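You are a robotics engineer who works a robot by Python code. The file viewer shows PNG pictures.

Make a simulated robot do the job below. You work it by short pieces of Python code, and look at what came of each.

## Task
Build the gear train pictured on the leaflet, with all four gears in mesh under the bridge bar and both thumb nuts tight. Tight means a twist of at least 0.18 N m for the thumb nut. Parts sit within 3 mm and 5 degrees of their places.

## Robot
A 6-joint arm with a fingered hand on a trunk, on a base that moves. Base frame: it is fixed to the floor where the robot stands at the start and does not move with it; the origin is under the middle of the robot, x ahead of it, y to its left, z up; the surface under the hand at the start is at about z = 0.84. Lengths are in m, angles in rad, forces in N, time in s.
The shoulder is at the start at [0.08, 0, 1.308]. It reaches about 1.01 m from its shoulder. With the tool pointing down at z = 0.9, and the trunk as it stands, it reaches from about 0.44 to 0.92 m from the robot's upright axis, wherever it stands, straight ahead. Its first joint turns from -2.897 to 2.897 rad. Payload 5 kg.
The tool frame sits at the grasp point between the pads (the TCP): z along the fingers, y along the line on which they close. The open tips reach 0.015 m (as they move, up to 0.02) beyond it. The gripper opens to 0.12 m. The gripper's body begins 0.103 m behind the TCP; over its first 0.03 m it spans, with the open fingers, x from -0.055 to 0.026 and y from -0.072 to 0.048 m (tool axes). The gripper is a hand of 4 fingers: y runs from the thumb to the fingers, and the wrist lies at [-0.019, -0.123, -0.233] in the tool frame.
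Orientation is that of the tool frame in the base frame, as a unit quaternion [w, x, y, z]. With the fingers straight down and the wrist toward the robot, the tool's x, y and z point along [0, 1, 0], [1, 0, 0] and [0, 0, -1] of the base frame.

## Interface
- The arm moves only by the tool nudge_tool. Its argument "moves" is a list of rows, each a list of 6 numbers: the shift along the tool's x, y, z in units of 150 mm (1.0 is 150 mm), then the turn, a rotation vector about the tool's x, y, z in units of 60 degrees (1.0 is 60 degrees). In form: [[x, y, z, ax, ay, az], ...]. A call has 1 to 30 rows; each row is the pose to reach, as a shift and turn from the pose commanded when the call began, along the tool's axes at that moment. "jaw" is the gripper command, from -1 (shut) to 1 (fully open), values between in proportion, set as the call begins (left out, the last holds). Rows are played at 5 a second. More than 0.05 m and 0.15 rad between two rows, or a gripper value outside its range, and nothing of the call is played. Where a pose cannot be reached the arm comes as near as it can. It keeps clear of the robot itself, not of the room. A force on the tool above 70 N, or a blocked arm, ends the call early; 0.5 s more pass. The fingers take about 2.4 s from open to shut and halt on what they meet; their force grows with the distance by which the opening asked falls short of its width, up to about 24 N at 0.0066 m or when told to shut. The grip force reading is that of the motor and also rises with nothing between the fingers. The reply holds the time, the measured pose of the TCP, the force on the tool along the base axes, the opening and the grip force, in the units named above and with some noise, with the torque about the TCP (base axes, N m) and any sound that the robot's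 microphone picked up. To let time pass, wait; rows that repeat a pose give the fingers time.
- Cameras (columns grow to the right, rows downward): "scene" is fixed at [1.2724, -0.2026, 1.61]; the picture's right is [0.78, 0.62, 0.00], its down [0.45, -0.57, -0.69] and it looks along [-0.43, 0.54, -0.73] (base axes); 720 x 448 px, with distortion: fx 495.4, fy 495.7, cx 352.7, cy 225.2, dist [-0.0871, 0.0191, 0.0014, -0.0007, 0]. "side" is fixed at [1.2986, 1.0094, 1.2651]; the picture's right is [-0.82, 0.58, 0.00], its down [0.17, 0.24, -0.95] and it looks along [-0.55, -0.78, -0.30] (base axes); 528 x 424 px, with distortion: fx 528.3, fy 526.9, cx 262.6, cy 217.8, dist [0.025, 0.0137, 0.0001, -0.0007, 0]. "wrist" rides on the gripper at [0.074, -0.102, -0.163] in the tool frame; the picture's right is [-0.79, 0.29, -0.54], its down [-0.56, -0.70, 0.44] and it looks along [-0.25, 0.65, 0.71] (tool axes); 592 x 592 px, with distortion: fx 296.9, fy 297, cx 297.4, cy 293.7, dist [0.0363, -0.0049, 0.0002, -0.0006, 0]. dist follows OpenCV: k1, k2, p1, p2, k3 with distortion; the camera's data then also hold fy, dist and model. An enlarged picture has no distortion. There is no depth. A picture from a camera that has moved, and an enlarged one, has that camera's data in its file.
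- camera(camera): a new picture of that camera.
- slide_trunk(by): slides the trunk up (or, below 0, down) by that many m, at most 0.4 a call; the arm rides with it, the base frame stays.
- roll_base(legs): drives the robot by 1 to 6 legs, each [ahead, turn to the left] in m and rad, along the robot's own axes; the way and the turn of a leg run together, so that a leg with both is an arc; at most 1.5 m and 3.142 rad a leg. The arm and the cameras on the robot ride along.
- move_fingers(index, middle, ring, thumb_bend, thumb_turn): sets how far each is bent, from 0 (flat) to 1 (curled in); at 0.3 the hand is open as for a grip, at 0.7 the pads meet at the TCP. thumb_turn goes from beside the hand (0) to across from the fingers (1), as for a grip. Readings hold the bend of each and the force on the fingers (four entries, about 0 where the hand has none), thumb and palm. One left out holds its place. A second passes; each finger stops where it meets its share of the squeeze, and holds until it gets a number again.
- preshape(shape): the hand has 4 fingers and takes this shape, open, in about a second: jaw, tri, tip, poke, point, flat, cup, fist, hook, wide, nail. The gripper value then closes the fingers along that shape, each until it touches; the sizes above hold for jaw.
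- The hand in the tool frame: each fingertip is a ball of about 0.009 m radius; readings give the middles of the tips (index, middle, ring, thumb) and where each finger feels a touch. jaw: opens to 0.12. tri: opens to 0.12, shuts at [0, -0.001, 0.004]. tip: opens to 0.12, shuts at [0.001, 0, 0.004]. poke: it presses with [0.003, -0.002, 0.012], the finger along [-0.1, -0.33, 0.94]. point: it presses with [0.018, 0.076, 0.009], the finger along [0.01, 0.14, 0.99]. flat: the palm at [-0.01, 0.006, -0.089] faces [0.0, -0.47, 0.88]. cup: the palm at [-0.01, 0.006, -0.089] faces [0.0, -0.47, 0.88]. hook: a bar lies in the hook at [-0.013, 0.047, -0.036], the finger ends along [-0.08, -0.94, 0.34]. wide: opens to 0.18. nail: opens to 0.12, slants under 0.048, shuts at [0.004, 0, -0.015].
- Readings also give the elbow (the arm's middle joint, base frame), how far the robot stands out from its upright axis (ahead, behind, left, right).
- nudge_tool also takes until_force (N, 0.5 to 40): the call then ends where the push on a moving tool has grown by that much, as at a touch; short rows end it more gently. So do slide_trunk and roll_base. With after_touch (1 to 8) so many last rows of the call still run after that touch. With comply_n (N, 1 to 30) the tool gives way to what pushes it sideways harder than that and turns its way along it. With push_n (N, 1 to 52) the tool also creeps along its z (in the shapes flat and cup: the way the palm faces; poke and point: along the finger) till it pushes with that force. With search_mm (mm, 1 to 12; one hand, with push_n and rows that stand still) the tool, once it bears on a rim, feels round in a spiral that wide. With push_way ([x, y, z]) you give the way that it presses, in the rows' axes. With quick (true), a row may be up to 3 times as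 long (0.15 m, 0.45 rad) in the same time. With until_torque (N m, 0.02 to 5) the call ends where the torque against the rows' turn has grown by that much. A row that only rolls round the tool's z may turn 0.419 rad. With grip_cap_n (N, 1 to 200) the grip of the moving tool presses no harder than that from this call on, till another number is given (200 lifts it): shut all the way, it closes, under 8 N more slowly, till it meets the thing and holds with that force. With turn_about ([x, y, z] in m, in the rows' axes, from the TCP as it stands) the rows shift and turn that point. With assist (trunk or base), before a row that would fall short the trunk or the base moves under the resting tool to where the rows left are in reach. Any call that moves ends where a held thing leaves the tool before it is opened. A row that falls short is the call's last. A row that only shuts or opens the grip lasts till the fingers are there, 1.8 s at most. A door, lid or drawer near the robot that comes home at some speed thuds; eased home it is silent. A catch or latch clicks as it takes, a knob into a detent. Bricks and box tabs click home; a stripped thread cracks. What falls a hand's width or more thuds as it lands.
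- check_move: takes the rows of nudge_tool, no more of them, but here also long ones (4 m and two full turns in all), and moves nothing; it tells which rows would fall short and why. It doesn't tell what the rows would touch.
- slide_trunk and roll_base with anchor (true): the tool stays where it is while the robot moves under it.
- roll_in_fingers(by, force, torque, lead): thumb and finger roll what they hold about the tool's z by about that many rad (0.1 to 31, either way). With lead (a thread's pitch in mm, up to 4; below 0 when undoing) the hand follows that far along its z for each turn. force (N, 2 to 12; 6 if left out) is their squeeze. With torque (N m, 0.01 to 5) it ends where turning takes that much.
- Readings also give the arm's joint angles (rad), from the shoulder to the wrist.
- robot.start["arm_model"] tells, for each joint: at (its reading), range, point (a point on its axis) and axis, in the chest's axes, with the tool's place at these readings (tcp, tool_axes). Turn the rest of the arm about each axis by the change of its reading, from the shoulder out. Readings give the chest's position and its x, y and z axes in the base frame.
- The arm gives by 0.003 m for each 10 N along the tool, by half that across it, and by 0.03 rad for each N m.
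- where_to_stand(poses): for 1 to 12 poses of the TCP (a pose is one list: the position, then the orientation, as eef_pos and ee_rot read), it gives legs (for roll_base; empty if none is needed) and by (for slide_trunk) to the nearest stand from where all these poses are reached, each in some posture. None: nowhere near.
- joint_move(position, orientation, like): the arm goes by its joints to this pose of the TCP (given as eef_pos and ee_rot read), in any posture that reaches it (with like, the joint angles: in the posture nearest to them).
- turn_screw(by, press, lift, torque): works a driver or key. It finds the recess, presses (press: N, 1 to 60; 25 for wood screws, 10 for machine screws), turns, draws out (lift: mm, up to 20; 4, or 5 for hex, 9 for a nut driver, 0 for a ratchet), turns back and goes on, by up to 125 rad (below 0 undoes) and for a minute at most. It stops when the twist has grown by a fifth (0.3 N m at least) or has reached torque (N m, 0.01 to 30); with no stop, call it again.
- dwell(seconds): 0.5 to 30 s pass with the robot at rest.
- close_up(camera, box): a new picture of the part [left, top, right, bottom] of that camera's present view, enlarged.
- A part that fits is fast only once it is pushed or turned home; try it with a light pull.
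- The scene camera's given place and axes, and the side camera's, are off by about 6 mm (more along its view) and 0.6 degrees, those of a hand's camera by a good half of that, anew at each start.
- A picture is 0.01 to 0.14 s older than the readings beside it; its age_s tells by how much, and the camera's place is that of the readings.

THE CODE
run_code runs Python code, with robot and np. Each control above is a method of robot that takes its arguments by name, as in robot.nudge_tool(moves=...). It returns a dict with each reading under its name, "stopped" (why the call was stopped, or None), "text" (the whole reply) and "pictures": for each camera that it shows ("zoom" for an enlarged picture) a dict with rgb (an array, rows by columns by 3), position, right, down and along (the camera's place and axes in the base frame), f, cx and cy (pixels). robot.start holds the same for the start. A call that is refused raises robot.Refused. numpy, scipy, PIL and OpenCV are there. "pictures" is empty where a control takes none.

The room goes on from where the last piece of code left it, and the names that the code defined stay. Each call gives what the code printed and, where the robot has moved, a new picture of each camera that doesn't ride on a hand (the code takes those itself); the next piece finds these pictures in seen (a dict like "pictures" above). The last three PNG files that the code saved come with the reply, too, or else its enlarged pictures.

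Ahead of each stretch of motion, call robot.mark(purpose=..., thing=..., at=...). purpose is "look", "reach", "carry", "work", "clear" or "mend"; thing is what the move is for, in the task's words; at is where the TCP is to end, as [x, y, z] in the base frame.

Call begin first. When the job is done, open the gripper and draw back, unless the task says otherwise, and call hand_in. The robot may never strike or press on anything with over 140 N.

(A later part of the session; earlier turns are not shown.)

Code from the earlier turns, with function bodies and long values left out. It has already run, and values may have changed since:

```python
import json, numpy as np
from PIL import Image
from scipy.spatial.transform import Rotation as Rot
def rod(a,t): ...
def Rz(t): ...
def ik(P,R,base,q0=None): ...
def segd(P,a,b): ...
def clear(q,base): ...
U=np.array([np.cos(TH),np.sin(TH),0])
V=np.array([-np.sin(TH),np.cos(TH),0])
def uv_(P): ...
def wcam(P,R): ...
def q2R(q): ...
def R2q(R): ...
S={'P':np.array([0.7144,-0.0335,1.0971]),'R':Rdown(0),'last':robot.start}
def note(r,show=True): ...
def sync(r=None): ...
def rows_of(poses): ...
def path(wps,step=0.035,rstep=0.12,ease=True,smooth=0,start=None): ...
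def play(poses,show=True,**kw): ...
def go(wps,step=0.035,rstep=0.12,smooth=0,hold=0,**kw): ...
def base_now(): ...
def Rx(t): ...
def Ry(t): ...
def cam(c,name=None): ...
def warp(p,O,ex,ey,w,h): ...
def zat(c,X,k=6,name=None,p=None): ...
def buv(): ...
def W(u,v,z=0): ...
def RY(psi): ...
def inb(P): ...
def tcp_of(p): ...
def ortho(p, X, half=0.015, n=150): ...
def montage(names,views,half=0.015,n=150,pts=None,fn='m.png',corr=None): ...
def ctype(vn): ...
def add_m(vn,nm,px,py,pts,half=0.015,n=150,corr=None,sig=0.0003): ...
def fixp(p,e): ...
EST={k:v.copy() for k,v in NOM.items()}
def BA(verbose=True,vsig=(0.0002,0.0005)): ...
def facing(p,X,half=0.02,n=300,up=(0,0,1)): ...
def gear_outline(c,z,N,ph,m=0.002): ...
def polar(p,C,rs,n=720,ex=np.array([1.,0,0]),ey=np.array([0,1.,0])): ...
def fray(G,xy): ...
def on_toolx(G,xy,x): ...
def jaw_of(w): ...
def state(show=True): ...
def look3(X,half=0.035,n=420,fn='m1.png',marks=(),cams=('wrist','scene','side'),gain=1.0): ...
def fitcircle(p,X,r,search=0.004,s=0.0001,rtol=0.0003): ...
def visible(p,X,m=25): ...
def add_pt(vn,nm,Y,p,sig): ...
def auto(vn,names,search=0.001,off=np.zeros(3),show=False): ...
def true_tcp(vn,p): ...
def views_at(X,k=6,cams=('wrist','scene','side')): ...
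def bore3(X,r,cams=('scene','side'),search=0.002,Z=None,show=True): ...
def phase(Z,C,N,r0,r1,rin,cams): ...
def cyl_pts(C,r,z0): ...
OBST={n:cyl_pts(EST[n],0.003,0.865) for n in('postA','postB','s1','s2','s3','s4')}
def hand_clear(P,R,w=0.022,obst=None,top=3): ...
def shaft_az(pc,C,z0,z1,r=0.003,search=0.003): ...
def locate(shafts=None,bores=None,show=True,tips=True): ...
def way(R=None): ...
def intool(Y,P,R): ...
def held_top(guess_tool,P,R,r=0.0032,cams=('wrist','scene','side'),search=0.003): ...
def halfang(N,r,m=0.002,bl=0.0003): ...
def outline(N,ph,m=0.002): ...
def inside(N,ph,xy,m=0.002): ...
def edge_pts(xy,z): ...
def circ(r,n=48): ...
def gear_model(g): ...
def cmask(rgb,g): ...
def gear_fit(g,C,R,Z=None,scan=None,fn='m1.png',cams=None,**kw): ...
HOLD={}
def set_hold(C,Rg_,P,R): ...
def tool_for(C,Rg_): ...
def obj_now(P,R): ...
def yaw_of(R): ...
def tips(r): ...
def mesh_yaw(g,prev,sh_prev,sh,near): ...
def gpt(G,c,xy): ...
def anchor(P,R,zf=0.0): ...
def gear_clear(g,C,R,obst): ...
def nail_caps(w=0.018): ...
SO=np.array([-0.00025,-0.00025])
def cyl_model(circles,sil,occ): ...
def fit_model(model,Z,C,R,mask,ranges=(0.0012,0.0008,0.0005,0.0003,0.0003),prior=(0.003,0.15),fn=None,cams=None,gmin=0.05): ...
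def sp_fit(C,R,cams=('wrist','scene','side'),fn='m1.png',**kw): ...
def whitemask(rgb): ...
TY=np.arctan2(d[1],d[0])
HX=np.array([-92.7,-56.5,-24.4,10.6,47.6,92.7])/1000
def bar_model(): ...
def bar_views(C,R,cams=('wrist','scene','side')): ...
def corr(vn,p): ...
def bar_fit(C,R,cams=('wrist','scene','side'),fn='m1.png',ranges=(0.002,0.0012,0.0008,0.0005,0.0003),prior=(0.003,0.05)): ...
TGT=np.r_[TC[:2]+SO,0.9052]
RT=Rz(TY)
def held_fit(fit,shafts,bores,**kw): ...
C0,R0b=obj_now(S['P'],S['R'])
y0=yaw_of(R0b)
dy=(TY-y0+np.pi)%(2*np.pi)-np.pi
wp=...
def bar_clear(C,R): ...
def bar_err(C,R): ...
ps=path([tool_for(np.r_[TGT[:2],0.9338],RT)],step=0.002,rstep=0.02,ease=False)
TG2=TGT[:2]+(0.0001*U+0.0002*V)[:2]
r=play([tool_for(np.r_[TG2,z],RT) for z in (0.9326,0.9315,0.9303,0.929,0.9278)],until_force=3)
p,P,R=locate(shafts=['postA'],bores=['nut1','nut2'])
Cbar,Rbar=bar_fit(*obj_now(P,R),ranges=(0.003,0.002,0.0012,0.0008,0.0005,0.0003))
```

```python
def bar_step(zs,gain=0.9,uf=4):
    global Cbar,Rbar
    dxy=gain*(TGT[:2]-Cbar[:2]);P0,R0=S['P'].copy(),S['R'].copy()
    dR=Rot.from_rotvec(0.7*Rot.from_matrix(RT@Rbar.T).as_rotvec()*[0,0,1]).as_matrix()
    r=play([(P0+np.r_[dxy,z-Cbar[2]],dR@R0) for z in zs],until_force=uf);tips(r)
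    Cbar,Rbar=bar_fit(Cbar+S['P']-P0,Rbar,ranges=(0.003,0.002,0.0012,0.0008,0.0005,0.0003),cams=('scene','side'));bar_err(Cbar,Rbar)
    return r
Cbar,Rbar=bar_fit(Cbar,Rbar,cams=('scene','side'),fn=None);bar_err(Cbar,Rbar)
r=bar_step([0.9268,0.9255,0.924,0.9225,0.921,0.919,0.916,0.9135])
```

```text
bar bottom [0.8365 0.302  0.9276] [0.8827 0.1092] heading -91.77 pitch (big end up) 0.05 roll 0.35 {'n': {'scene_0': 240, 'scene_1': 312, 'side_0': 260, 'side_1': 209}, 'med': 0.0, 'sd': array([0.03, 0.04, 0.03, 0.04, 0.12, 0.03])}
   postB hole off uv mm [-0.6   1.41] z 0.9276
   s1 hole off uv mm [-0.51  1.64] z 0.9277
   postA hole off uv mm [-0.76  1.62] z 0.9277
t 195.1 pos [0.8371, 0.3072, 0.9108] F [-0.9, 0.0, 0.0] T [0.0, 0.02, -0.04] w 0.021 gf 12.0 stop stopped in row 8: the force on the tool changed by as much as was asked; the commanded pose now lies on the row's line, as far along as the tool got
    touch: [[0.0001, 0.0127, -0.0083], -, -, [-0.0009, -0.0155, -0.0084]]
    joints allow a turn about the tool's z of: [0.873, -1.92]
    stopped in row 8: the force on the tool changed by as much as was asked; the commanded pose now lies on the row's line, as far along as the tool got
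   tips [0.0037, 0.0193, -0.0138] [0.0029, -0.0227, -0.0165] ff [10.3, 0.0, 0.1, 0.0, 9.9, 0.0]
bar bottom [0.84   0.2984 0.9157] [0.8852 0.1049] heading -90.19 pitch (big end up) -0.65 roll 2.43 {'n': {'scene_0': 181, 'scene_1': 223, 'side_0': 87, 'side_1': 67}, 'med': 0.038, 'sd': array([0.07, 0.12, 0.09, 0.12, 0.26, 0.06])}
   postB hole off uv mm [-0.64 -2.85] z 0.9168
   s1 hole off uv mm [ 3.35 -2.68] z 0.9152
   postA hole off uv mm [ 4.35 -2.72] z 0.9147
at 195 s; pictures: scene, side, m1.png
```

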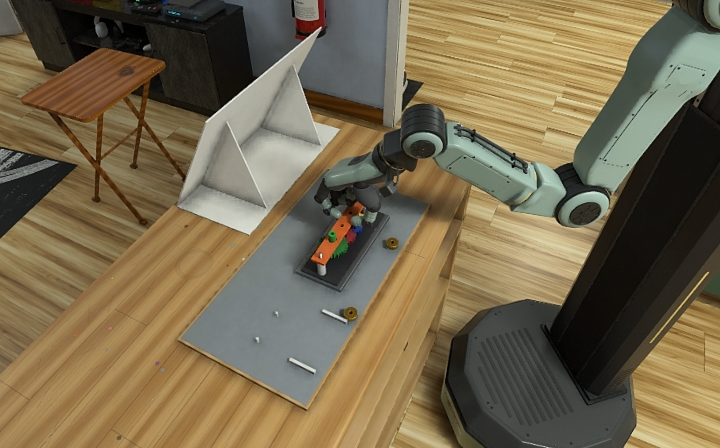

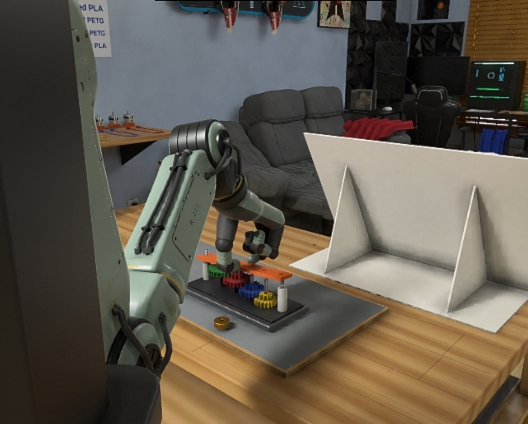

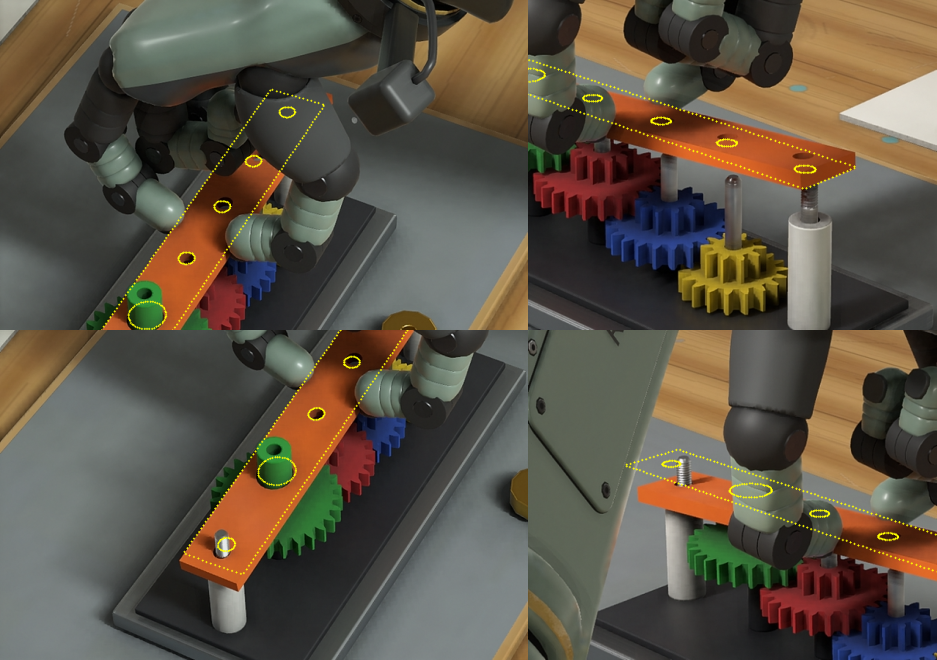

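```python
R0=RT@Ry(np.radians(4.7));C0=np.r_[TGT[:2]-0.001*V[:2],0.9152]
Cbar,Rbar=bar_fit(C0,R0,ranges=(0.003,0.002,0.0012,0.0008,0.0005,0.0003,0.0003),cams=('scene','side'));bar_err(Cbar,Rbar)
p,P,R=locate(shafts=[],bores=['nut2']);print(intool(Cbar,P,R))
G=look3(EST['postB'],half=0.02,fn='m2.png',cams=('side',),n=600,gain=1.3)
G=look3(EST['postA']-[0,0,0.012],half=0.02,fn='m3.png',gain=1.1)
```

```text
bar bottom [0.8389 0.3005 0.9144] [0.8846 0.1072] heading -92.44 pitch (big end up) -5.38 roll 2.48 {'n': {'scene_0': 188, 'scene_1': 287, 'side_0': 260, 'side_1': 190}, 'med': 0.001, 'sd': array([0.04, 0.04, 0.03, 0.04, 0.12, 0.04])}
   postB hole off uv mm [ 2.26 -1.  ] z 0.9231
   s1 hole off uv mm [ 1.03 -0.1 ] z 0.9099
   postA hole off uv mm [0.35 0.09] z 0.9057
locate [('b:nut2', np.float64(0.0))] 
  true-read mm [-1.   0.1  0.3] true-cmd mm [-1.9  1.1 -0.6] rot [-0.02  0.09 -0.13] P [0.8352 0.3083 0.9102]
[ 0.0086 -0.0022 -0.0034]
at 195 s; pictures: m1.png, m2.png, m3.png
```

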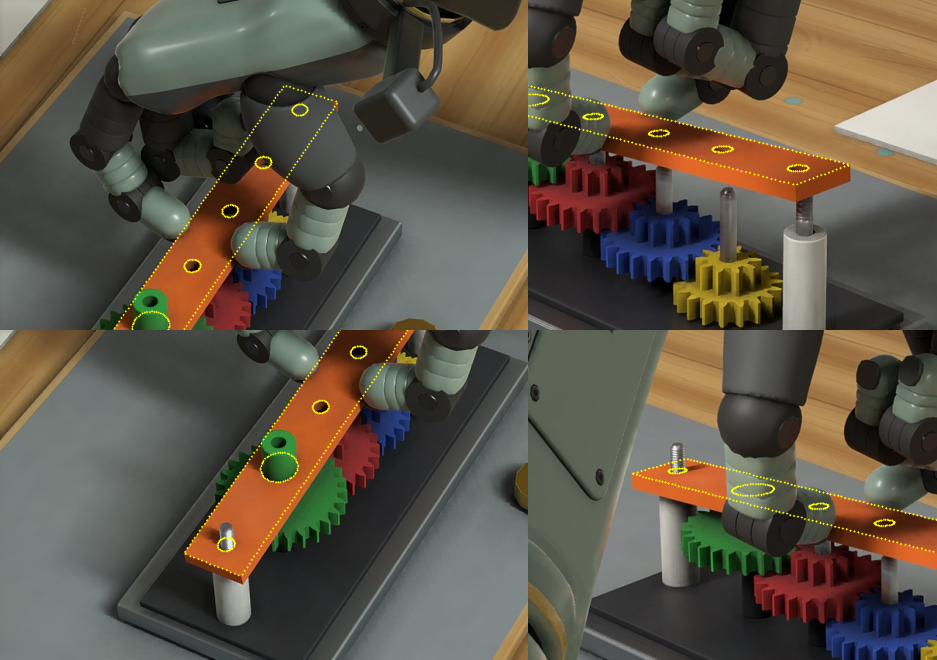

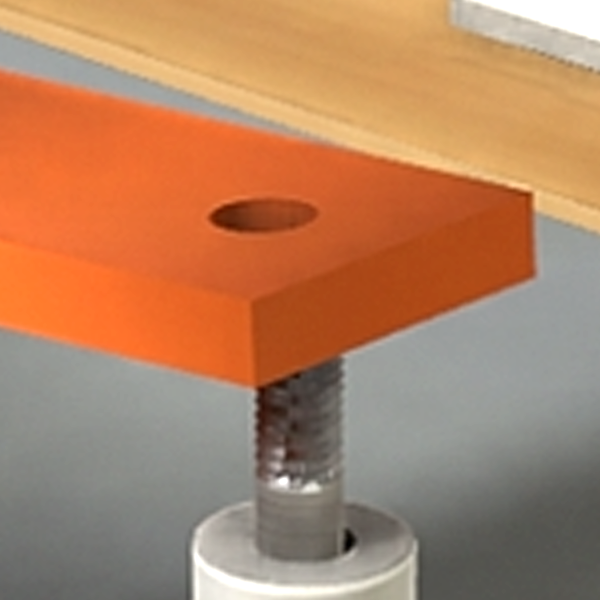

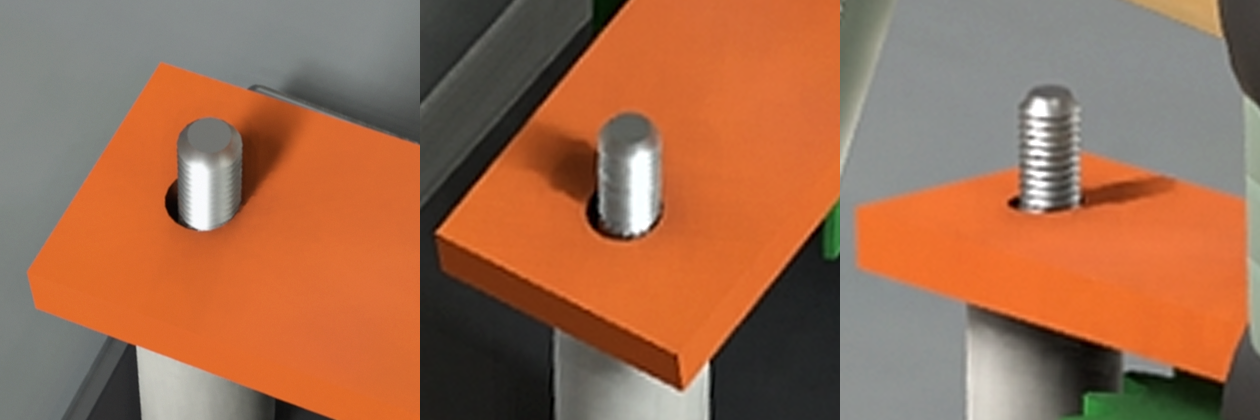

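```python
import inspect
Cbar,Rbar=bar_fit(Cbar,Rbar,cams=('scene','side'),fn='m2.png');bar_err(Cbar,Rbar)
G=look3(EST['postB']+[0,0,0.0],half=0.025,fn='m1.png',marks=[EST['postB']+np.r_[SO,0]])
G=look3(EST['postA']+[0,0,-0.008],half=0.03,fn='m3.png',marks=[EST['postA']+np.r_[SO,0]])
print(HX,TGT,RT)
```

```text
bar bottom [0.8389 0.3005 0.9144] [0.8847 0.1072] heading -92.42 pitch (big end up) -5.36 roll 2.52 {'n': {'scene_0': 189, 'scene_1': 279, 'side_0': 259, 'side_1': 194}, 'med': 0.001, 'sd': array([0.04, 0.04, 0.03, 0.04, 0.12, 0.04])}
   postB hole off uv mm [ 2.26 -1.  ] z 0.9231
   s1 hole off uv mm [ 1.07 -0.11] z 0.91
   postA hole off uv mm [0.41 0.08] z 0.9058
[-0.0927 -0.0565 -0.0244  0.0106  0.0476  0.0927] [0.8375 0.3007 0.9052] [[ 0.1922  0.9814  0.    ]
 [-0.9814  0.1922  0.    ]
 [ 0.      0.      1.    ]]
at 195 s; pictures: m2.png, m1.png, m3.png
```

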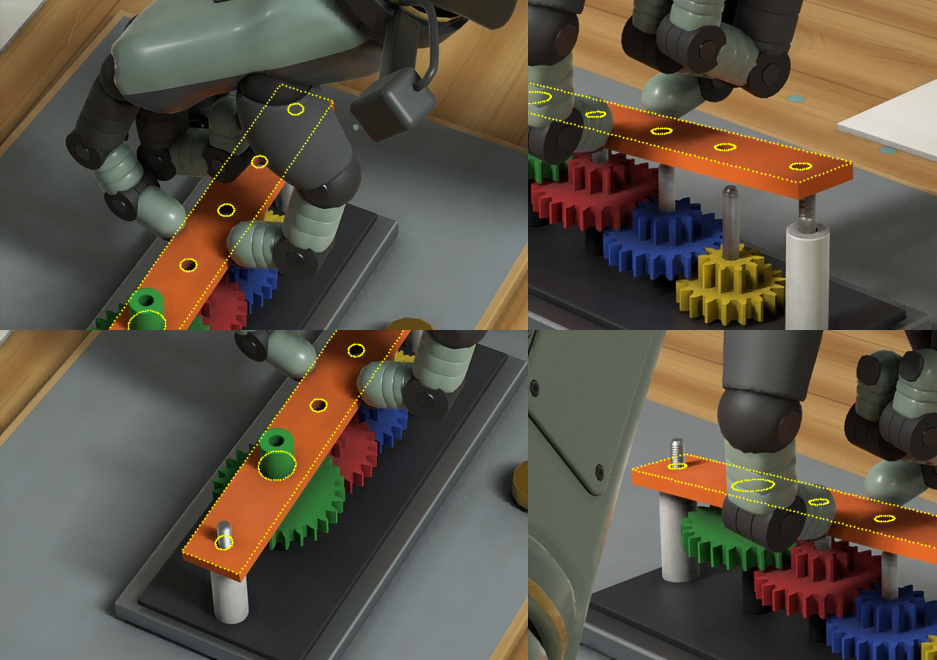

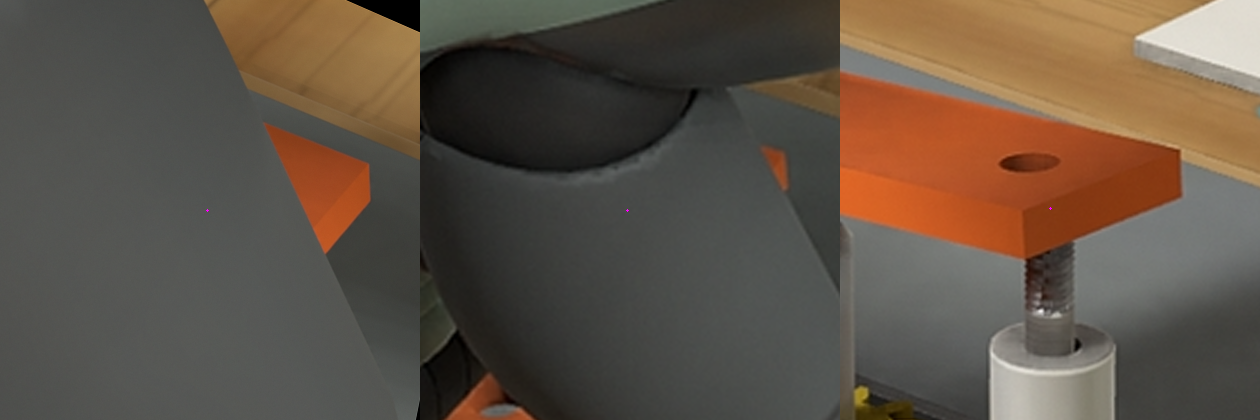

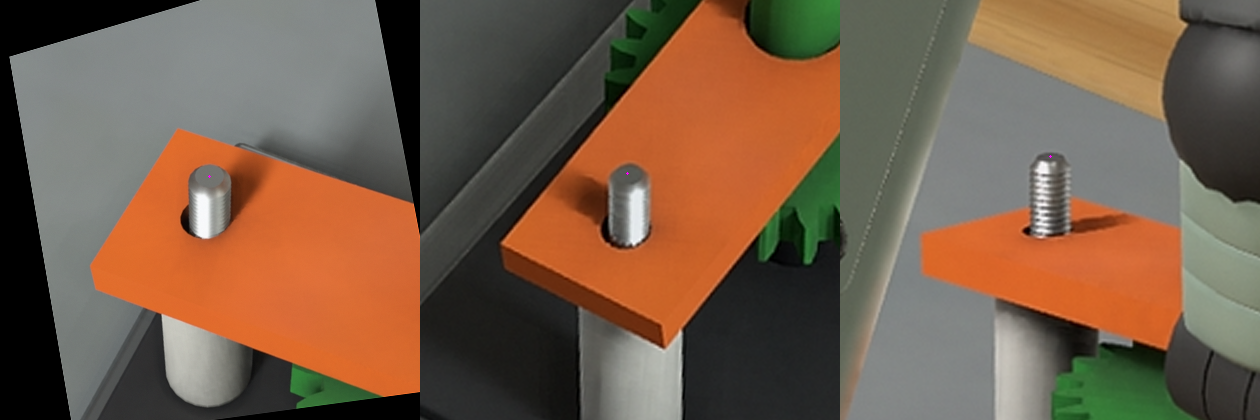

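```python
piv=Cbar+Rbar@np.array([HX[5],0,0.003])
P0,R0=S['P'].copy(),S['R'].copy()
def sw(a,dz,dv=0.0003,roll=0):
    Q=Rz(np.radians(a)) if False else Rot.from_rotvec([0,0,np.radians(a)]).as_matrix()
    Qr=Rot.from_rotvec(Rbar[:,0]*np.radians(roll)).as_matrix()
    return (piv+Q@Qr@(P0-piv)+V*dv+[0,0,dz],Q@Qr@R0)
print(V,U)
robot.mark(purpose='mend',thing='bridge bar',at=[float(x) for x in sw(0.8,-0.008)[0]])
r=play([sw(0.4,0.0,0.0002,-0.6),sw(0.8,-0.0003,0.0004,-1.2),sw(0.85,-0.001,0.0004,-1.5)],until_force=5);tips(r)
Cbar,Rbar=bar_fit(Cbar,Rbar,cams=('scene','side'),fn='m2.png',ranges=(0.003,0.002,0.0012,0.0008,0.0005,0.0003));bar_err(Cbar,Rbar)
```

```text
[-0.2215  0.9751  0.    ] [0.9751 0.2215 0.    ]
t 196.0 pos [0.8345, 0.3064, 0.9106] F [0.5, -0.3, 0.8] T [-0.02, 0.0, 0.01] w 0.0207 gf 11.6 stop None
    touch: [[0.0002, 0.0127, -0.0078], -, -, [-0.0004, -0.015, -0.0061]]
    joints allow a turn about the tool's z of: [0.873, -1.92]
   tips [0.0037, 0.0193, -0.0138] [0.0029, -0.0227, -0.0165] ff [9.7, 0.1, 0.0, 0.0, 10.4, 0.0]
bar bottom [0.8367 0.3007 0.9141] [0.8826 0.1079] heading -91.55 pitch (big end up) -5.21 roll 1.12 {'n': {'scene_0': 186, 'scene_1': 274, 'side_0': 258, 'side_1': 189}, 'med': 0.001, 'sd': array([0.03, 0.04, 0.03, 0.04, 0.12, 0.04])}
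   postB hole off uv mm [-1.13 -0.25] z 0.9225
   s1 hole off uv mm [-0.35  0.54] z 0.9098
   postA hole off uv mm [-0.38  0.69] z 0.9057
at 196 s; pictures: scene, side, m2.png
```

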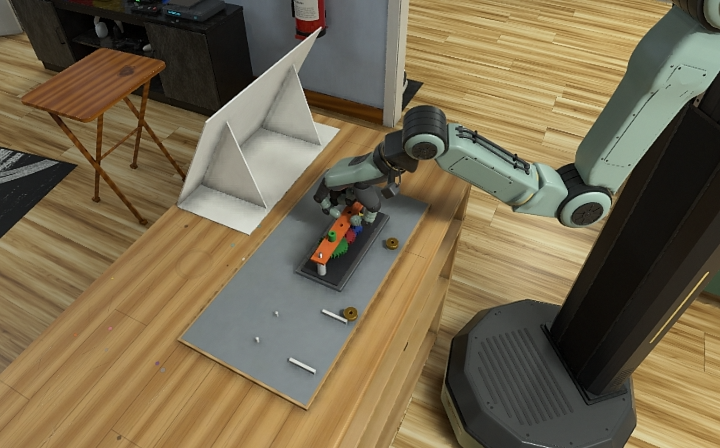

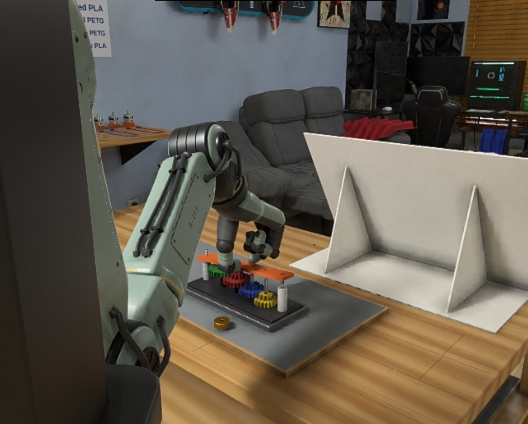

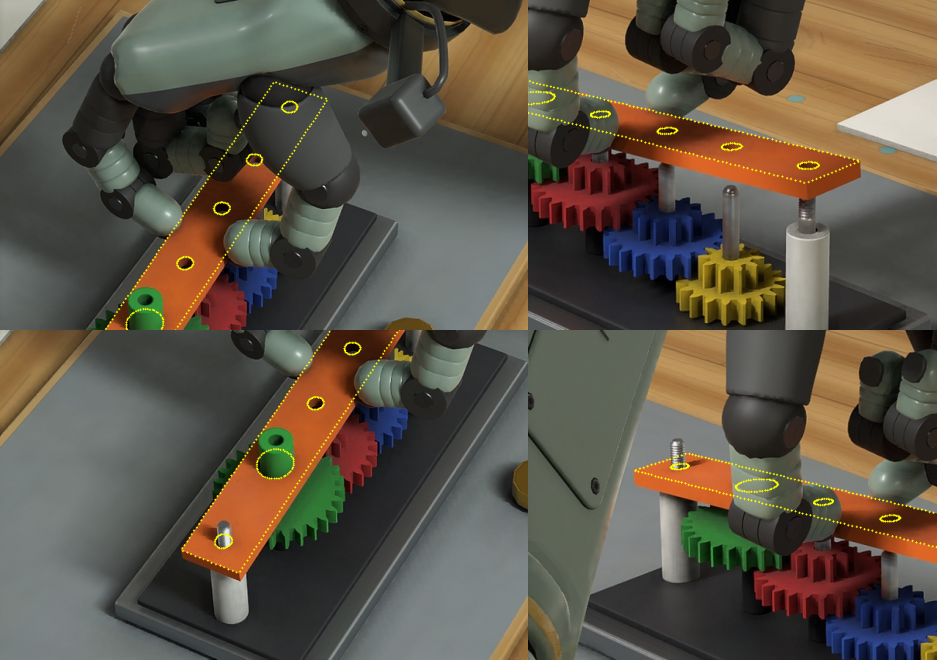

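```python
piv=Cbar+Rbar@np.array([HX[5],0,0.0])
P0,R0=S['P'].copy(),S['R'].copy()
def sw2(pit,du,a=0,roll=0,dv=0,dz=0):
    Q=Rot.from_rotvec([0,0,np.radians(a)]).as_matrix()
    Qp=Rot.from_rotvec(-U*np.radians(pit)).as_matrix()   # lowers the +v end
    Qr=Rot.from_rotvec(Rbar[:,0]*np.radians(roll)).as_matrix()
    return (piv+Q@Qp@Qr@(P0-piv)+U*du+V*dv+[0,0,dz],Q@Qp@Qr@R0)
ps=[sw2(0.5,0.0003,-0.05,-0.3),sw2(1.2,0.0004,-0.08,-0.5),sw2(2.0,0.0004,-0.08,-0.7,dv=-0.0002),sw2(2.8,0.0004,-0.08,-0.7,dv=-0.0004)]
print([p[0]-P0 for p in ps])
r=play(ps,until_force=5);tips(r)
Qp=Rot.from_rotvec(-U*np.radians(2.0)).as_matrix()
C0=piv+Qp@(Cbar-piv);
Cbar,Rbar=bar_fit(C0,Qp@Rbar,cams=('scene','side'),fn='m2.png',ranges=(0.004,0.003,0.002,0.0012,0.0008,0.0005,0.0003));bar_err(Cbar,Rbar)
```

```text
[array([ 0.0003,  0.0001, -0.0009]), array([ 0.0005,  0.0002, -0.0021]), array([ 0.0005, -0.    , -0.0035]), array([ 0.0005, -0.0002, -0.0048])]
t 197.2 pos [0.8343, 0.3072, 0.9033] F [-0.5, 1.4, -0.6] T [-0.02, -0.01, -0.01] w 0.0209 gf 11.8 stop None
    touch: [[0.0007, 0.0129, -0.008], -, -, [-0.0006, -0.0149, -0.0069]]
    joints allow a turn about the tool's z of: [1.047, -2.094]
   tips [0.0044, 0.0193, -0.0142] [0.0041, -0.0214, -0.0164] ff [10.1, 0.0, 0.0, 0.0, 9.8, 0.0]
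bar bottom [0.8374 0.3003 0.9082] [0.8832 0.1073] heading -91.41 pitch (big end up) -1.84 roll 0.18 {'n': {'scene_0': 203, 'scene_1': 285, 'side_0': 252, 'side_1': 205}, 'med': 0.001, 'sd': array([0.03, 0.04, 0.03, 0.04, 0.12, 0.03])}
   postB hole off uv mm [-0.67 -0.52] z 0.9112
   s1 hole off uv mm [ 0.3  -0.24] z 0.9067
   postA hole off uv mm [ 0.34 -0.25] z 0.9052
at 197 s; pictures: scene, side, m2.png
```

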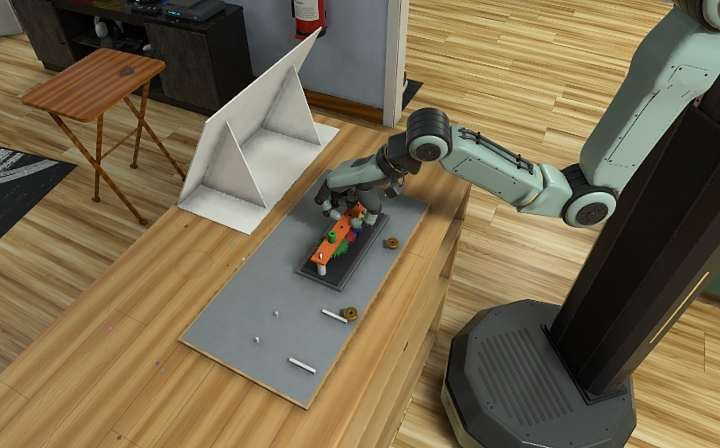

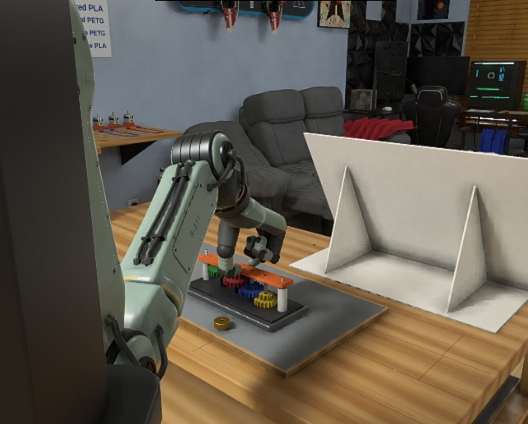

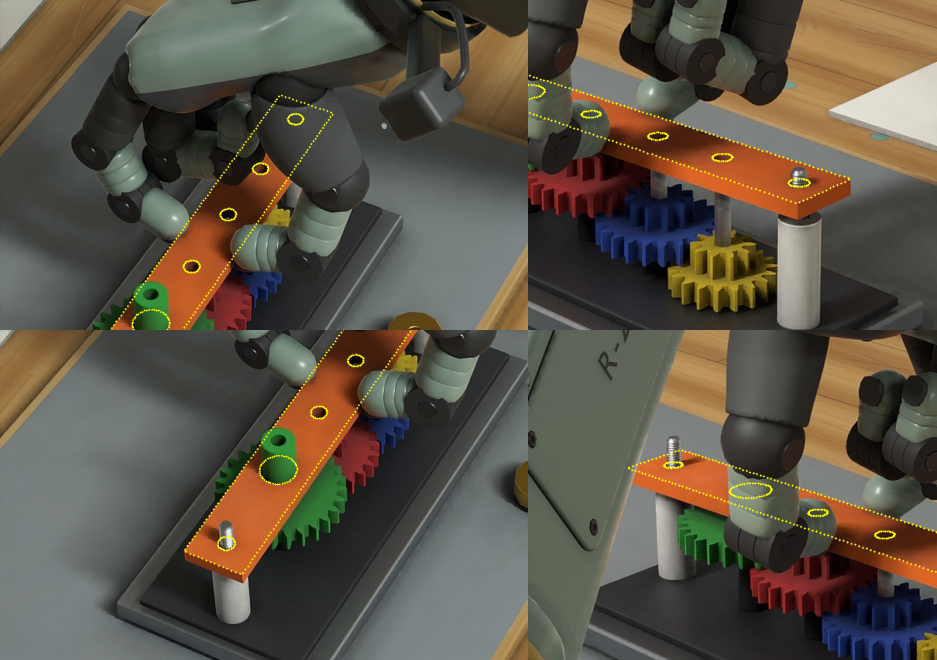

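```python
piv=Cbar+Rbar@np.array([HX[5],0,0.0])
P0,R0=S['P'].copy(),S['R'].copy()
robot.mark(purpose='carry',thing='bridge bar',at=[float(x) for x in sw2(1.9,0.0)[0]])
ps=[sw2(0.8,0.0001,-0.05),sw2(1.5,0.0001,-0.1),sw2(1.85,0.0001,-0.1,dz=-0.0005)]
r=play(ps,until_force=5);tips(r)
Qp=Rot.from_rotvec(-U*np.radians(1.6)).as_matrix()
C0=piv+Qp@(Cbar-piv);
Cbar,Rbar=bar_fit(C0,Qp@Rbar,cams=('scene','side'),fn='m2.png',ranges=(0.003,0.002,0.0012,0.0008,0.0005,0.0003));bar_err(Cbar,Rbar)
```

```text
t 198.8 pos [0.835, 0.3072, 0.9033] F [0.1, 1.0, -0.3] T [-0.03, 0.01, -0.01] w 0.0209 gf 11.5 stop stopped in row 3: the force on the tool changed by as much as was asked; the commanded pose now lies on the row's line, as far along as the tool got
    touch: [[0.0002, 0.0129, -0.0082], -, -, [-0.0007, -0.0152, -0.007]]
    joints allow a turn about the tool's z of: [1.047, -2.094]
    stopped in row 3: the force on the tool changed by as much as was asked; the commanded pose now lies on the row's line, as far along as the tool got
   tips [0.0044, 0.0193, -0.0142] [0.0037, -0.0221, -0.0154] ff [10.0, 0.1, 0.1, 0.1, 10.7, 0.0]
bar bottom [0.8376 0.3002 0.9075] [0.8833 0.1072] heading -91.36 pitch (big end up) -1.46 roll -0.17 {'n': {'scene_0': 229, 'scene_1': 285, 'side_0': 247, 'side_1': 197}, 'med': 0.002, 'sd': array([0.03, 0.04, 0.03, 0.04, 0.12, 0.04])}
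   postB hole off uv mm [-0.58 -0.6 ] z 0.9099
   s1 hole off uv mm [ 0.51 -0.35] z 0.9063
   postA hole off uv mm [ 0.58 -0.37] z 0.9052
at 199 s; pictures: scene, side, m2.png
```

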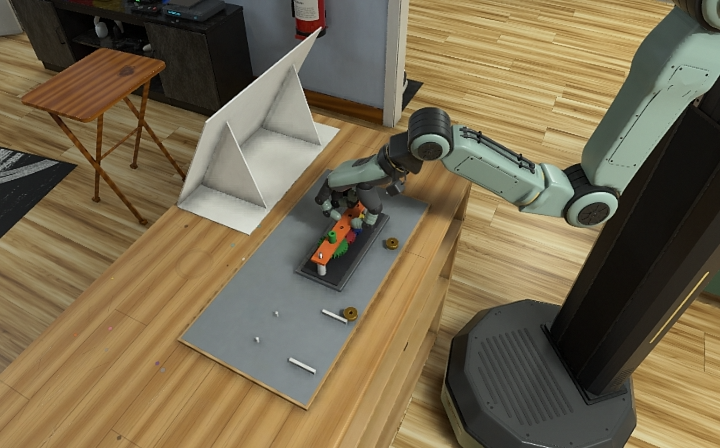

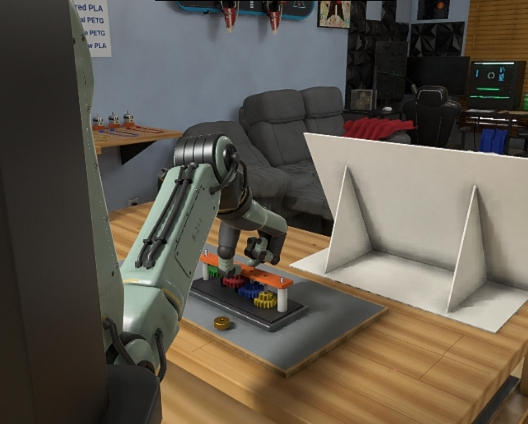

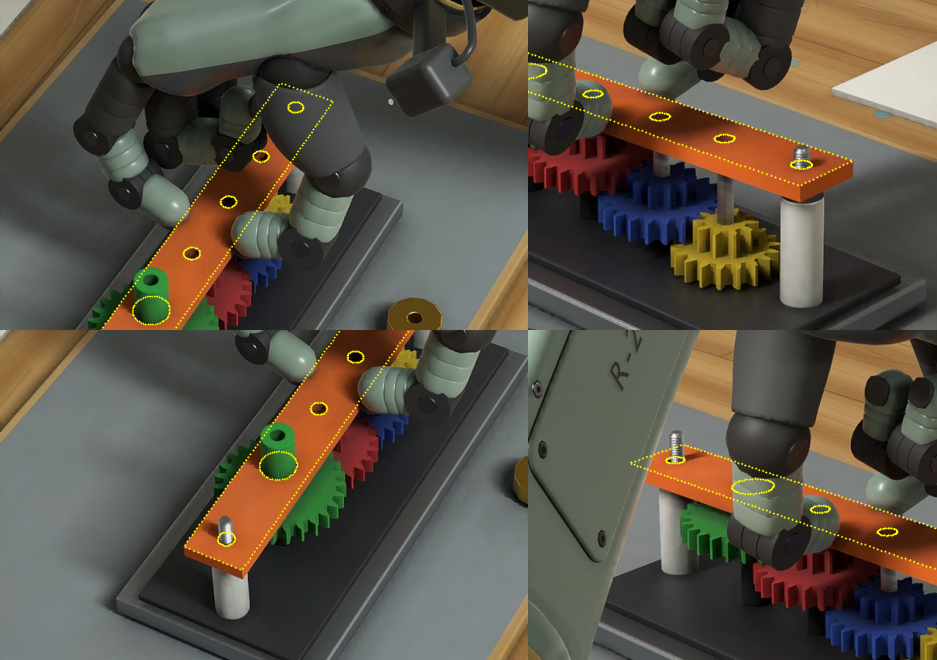

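```python
ims=[]
for nm,c in (('s2','scene'),('s3','scene'),('s4','side'),('postB','side'),('s3','side'),('s2','wrist')):
    G=look3(np.r_[EST[nm][:2],0.911],half=0.012,n=330,fn='t.png',cams=(c,),marks=[EST[nm]+np.r_[SO,0]],gain=1.3);ims.append(np.array(Image.open('t.png')))
Image.fromarray(np.vstack([np.hstack(ims[:3]),np.hstack(ims[3:])])).save('m1.png')
import os;os.remove('t.png')
for i,n in enumerate(['postB','s4','s3','s2','s1','postA']):
    h=Cbar+Rbar@np.array([HX[i],0,0]);print(n,(uv_(h-EST[n]-np.r_[SO,0])*1000).round(2),h[2].round(4),EST[n][2])
```

```text
postB [-0.58 -0.6 ] 0.9099 0.922960006146085
s4 [-0.22 -0.48] 0.9089 0.910555234885839
s3 [-0.09 -0.37] 0.9081 0.9105560339002456
s2 [ 0.1  -0.41] 0.9072 0.9107083113782614
s1 [ 0.51 -0.35] 0.9063 0.9106768667215462
postA [ 0.58 -0.37] 0.9052 0.9232091788095779
at 199 s; pictures: m1.png
```

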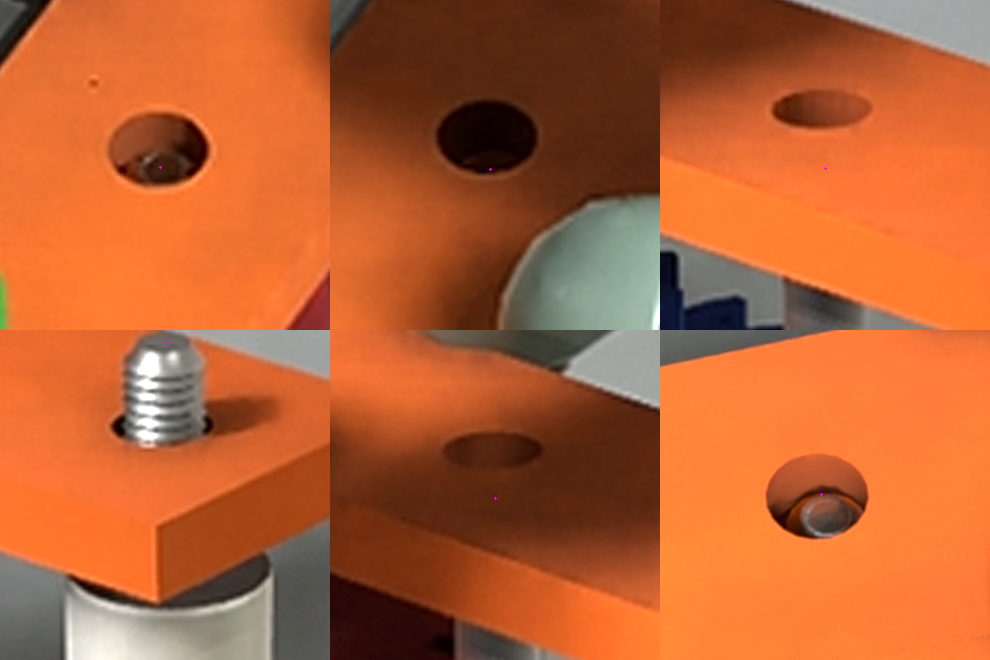

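```python
piv=Cbar.copy()
P0,R0=S['P'].copy(),S['R'].copy()
def sw3(a,pit,dv,dz,du=0):
    Q=Rot.from_rotvec([0,0,np.radians(a)]).as_matrix()@Rot.from_rotvec(-U*np.radians(pit)).as_matrix()
    return (piv+Q@(P0-piv)+U*du+V*dv+[0,0,dz],Q@R0)
ps=[sw3(-0.3,0.2,0.0004,-0.0006),sw3(-0.4,0.6,0.0005,-0.0016),sw3(-0.4,1.0,0.0005,-0.0026),sw3(-0.4,1.3,0.0005,-0.0036)]
r=play(ps,until_force=6);tips(r)
Cbar,Rbar=bar_fit(Cbar+[0,0,-0.0015],Rot.from_rotvec(-U*np.radians(1.0)).as_matrix()@Rbar,cams=('scene','side'),fn='m2.png',ranges=(0.003,0.002,0.0012,0.0008,0.0005,0.0003));bar_err(Cbar,Rbar)
```

```text
t 199.9 pos [0.8347, 0.3065, 0.9014] F [-0.4, -0.5, 3.0] T [0.0, -0.03, 0.01] w 0.0213 gf 12.3 stop None
    touch: [[-0.0003, 0.0131, -0.0076], -, -, [-0.0012, -0.0152, -0.008]]
    joints allow a turn about the tool's z of: [1.047, -2.094]
   tips [0.0036, 0.0186, -0.0156] [0.0037, -0.0221, -0.0154] ff [11.8, 0.1, 0.0, 0.1, 11.4, 0.1]
bar bottom [0.8378 0.3005 0.9052] [0.8836 0.1074] heading -91.95 pitch (big end up) 0.02 roll -2.42 {'n': {'scene_0': 238, 'scene_1': 309, 'side_0': 246, 'side_1': 197}, 'med': 0.001, 'sd': array([0.04, 0.05, 0.03, 0.04, 0.13, 0.04])}
   postB hole off uv mm [ 0.59 -0.36] z 0.9051
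   s1 hole off uv mm [ 0.25 -0.11] z 0.9052
   postA hole off uv mm [-0.14 -0.14] z 0.9052
at 200 s; pictures: scene, side, m2.png
```

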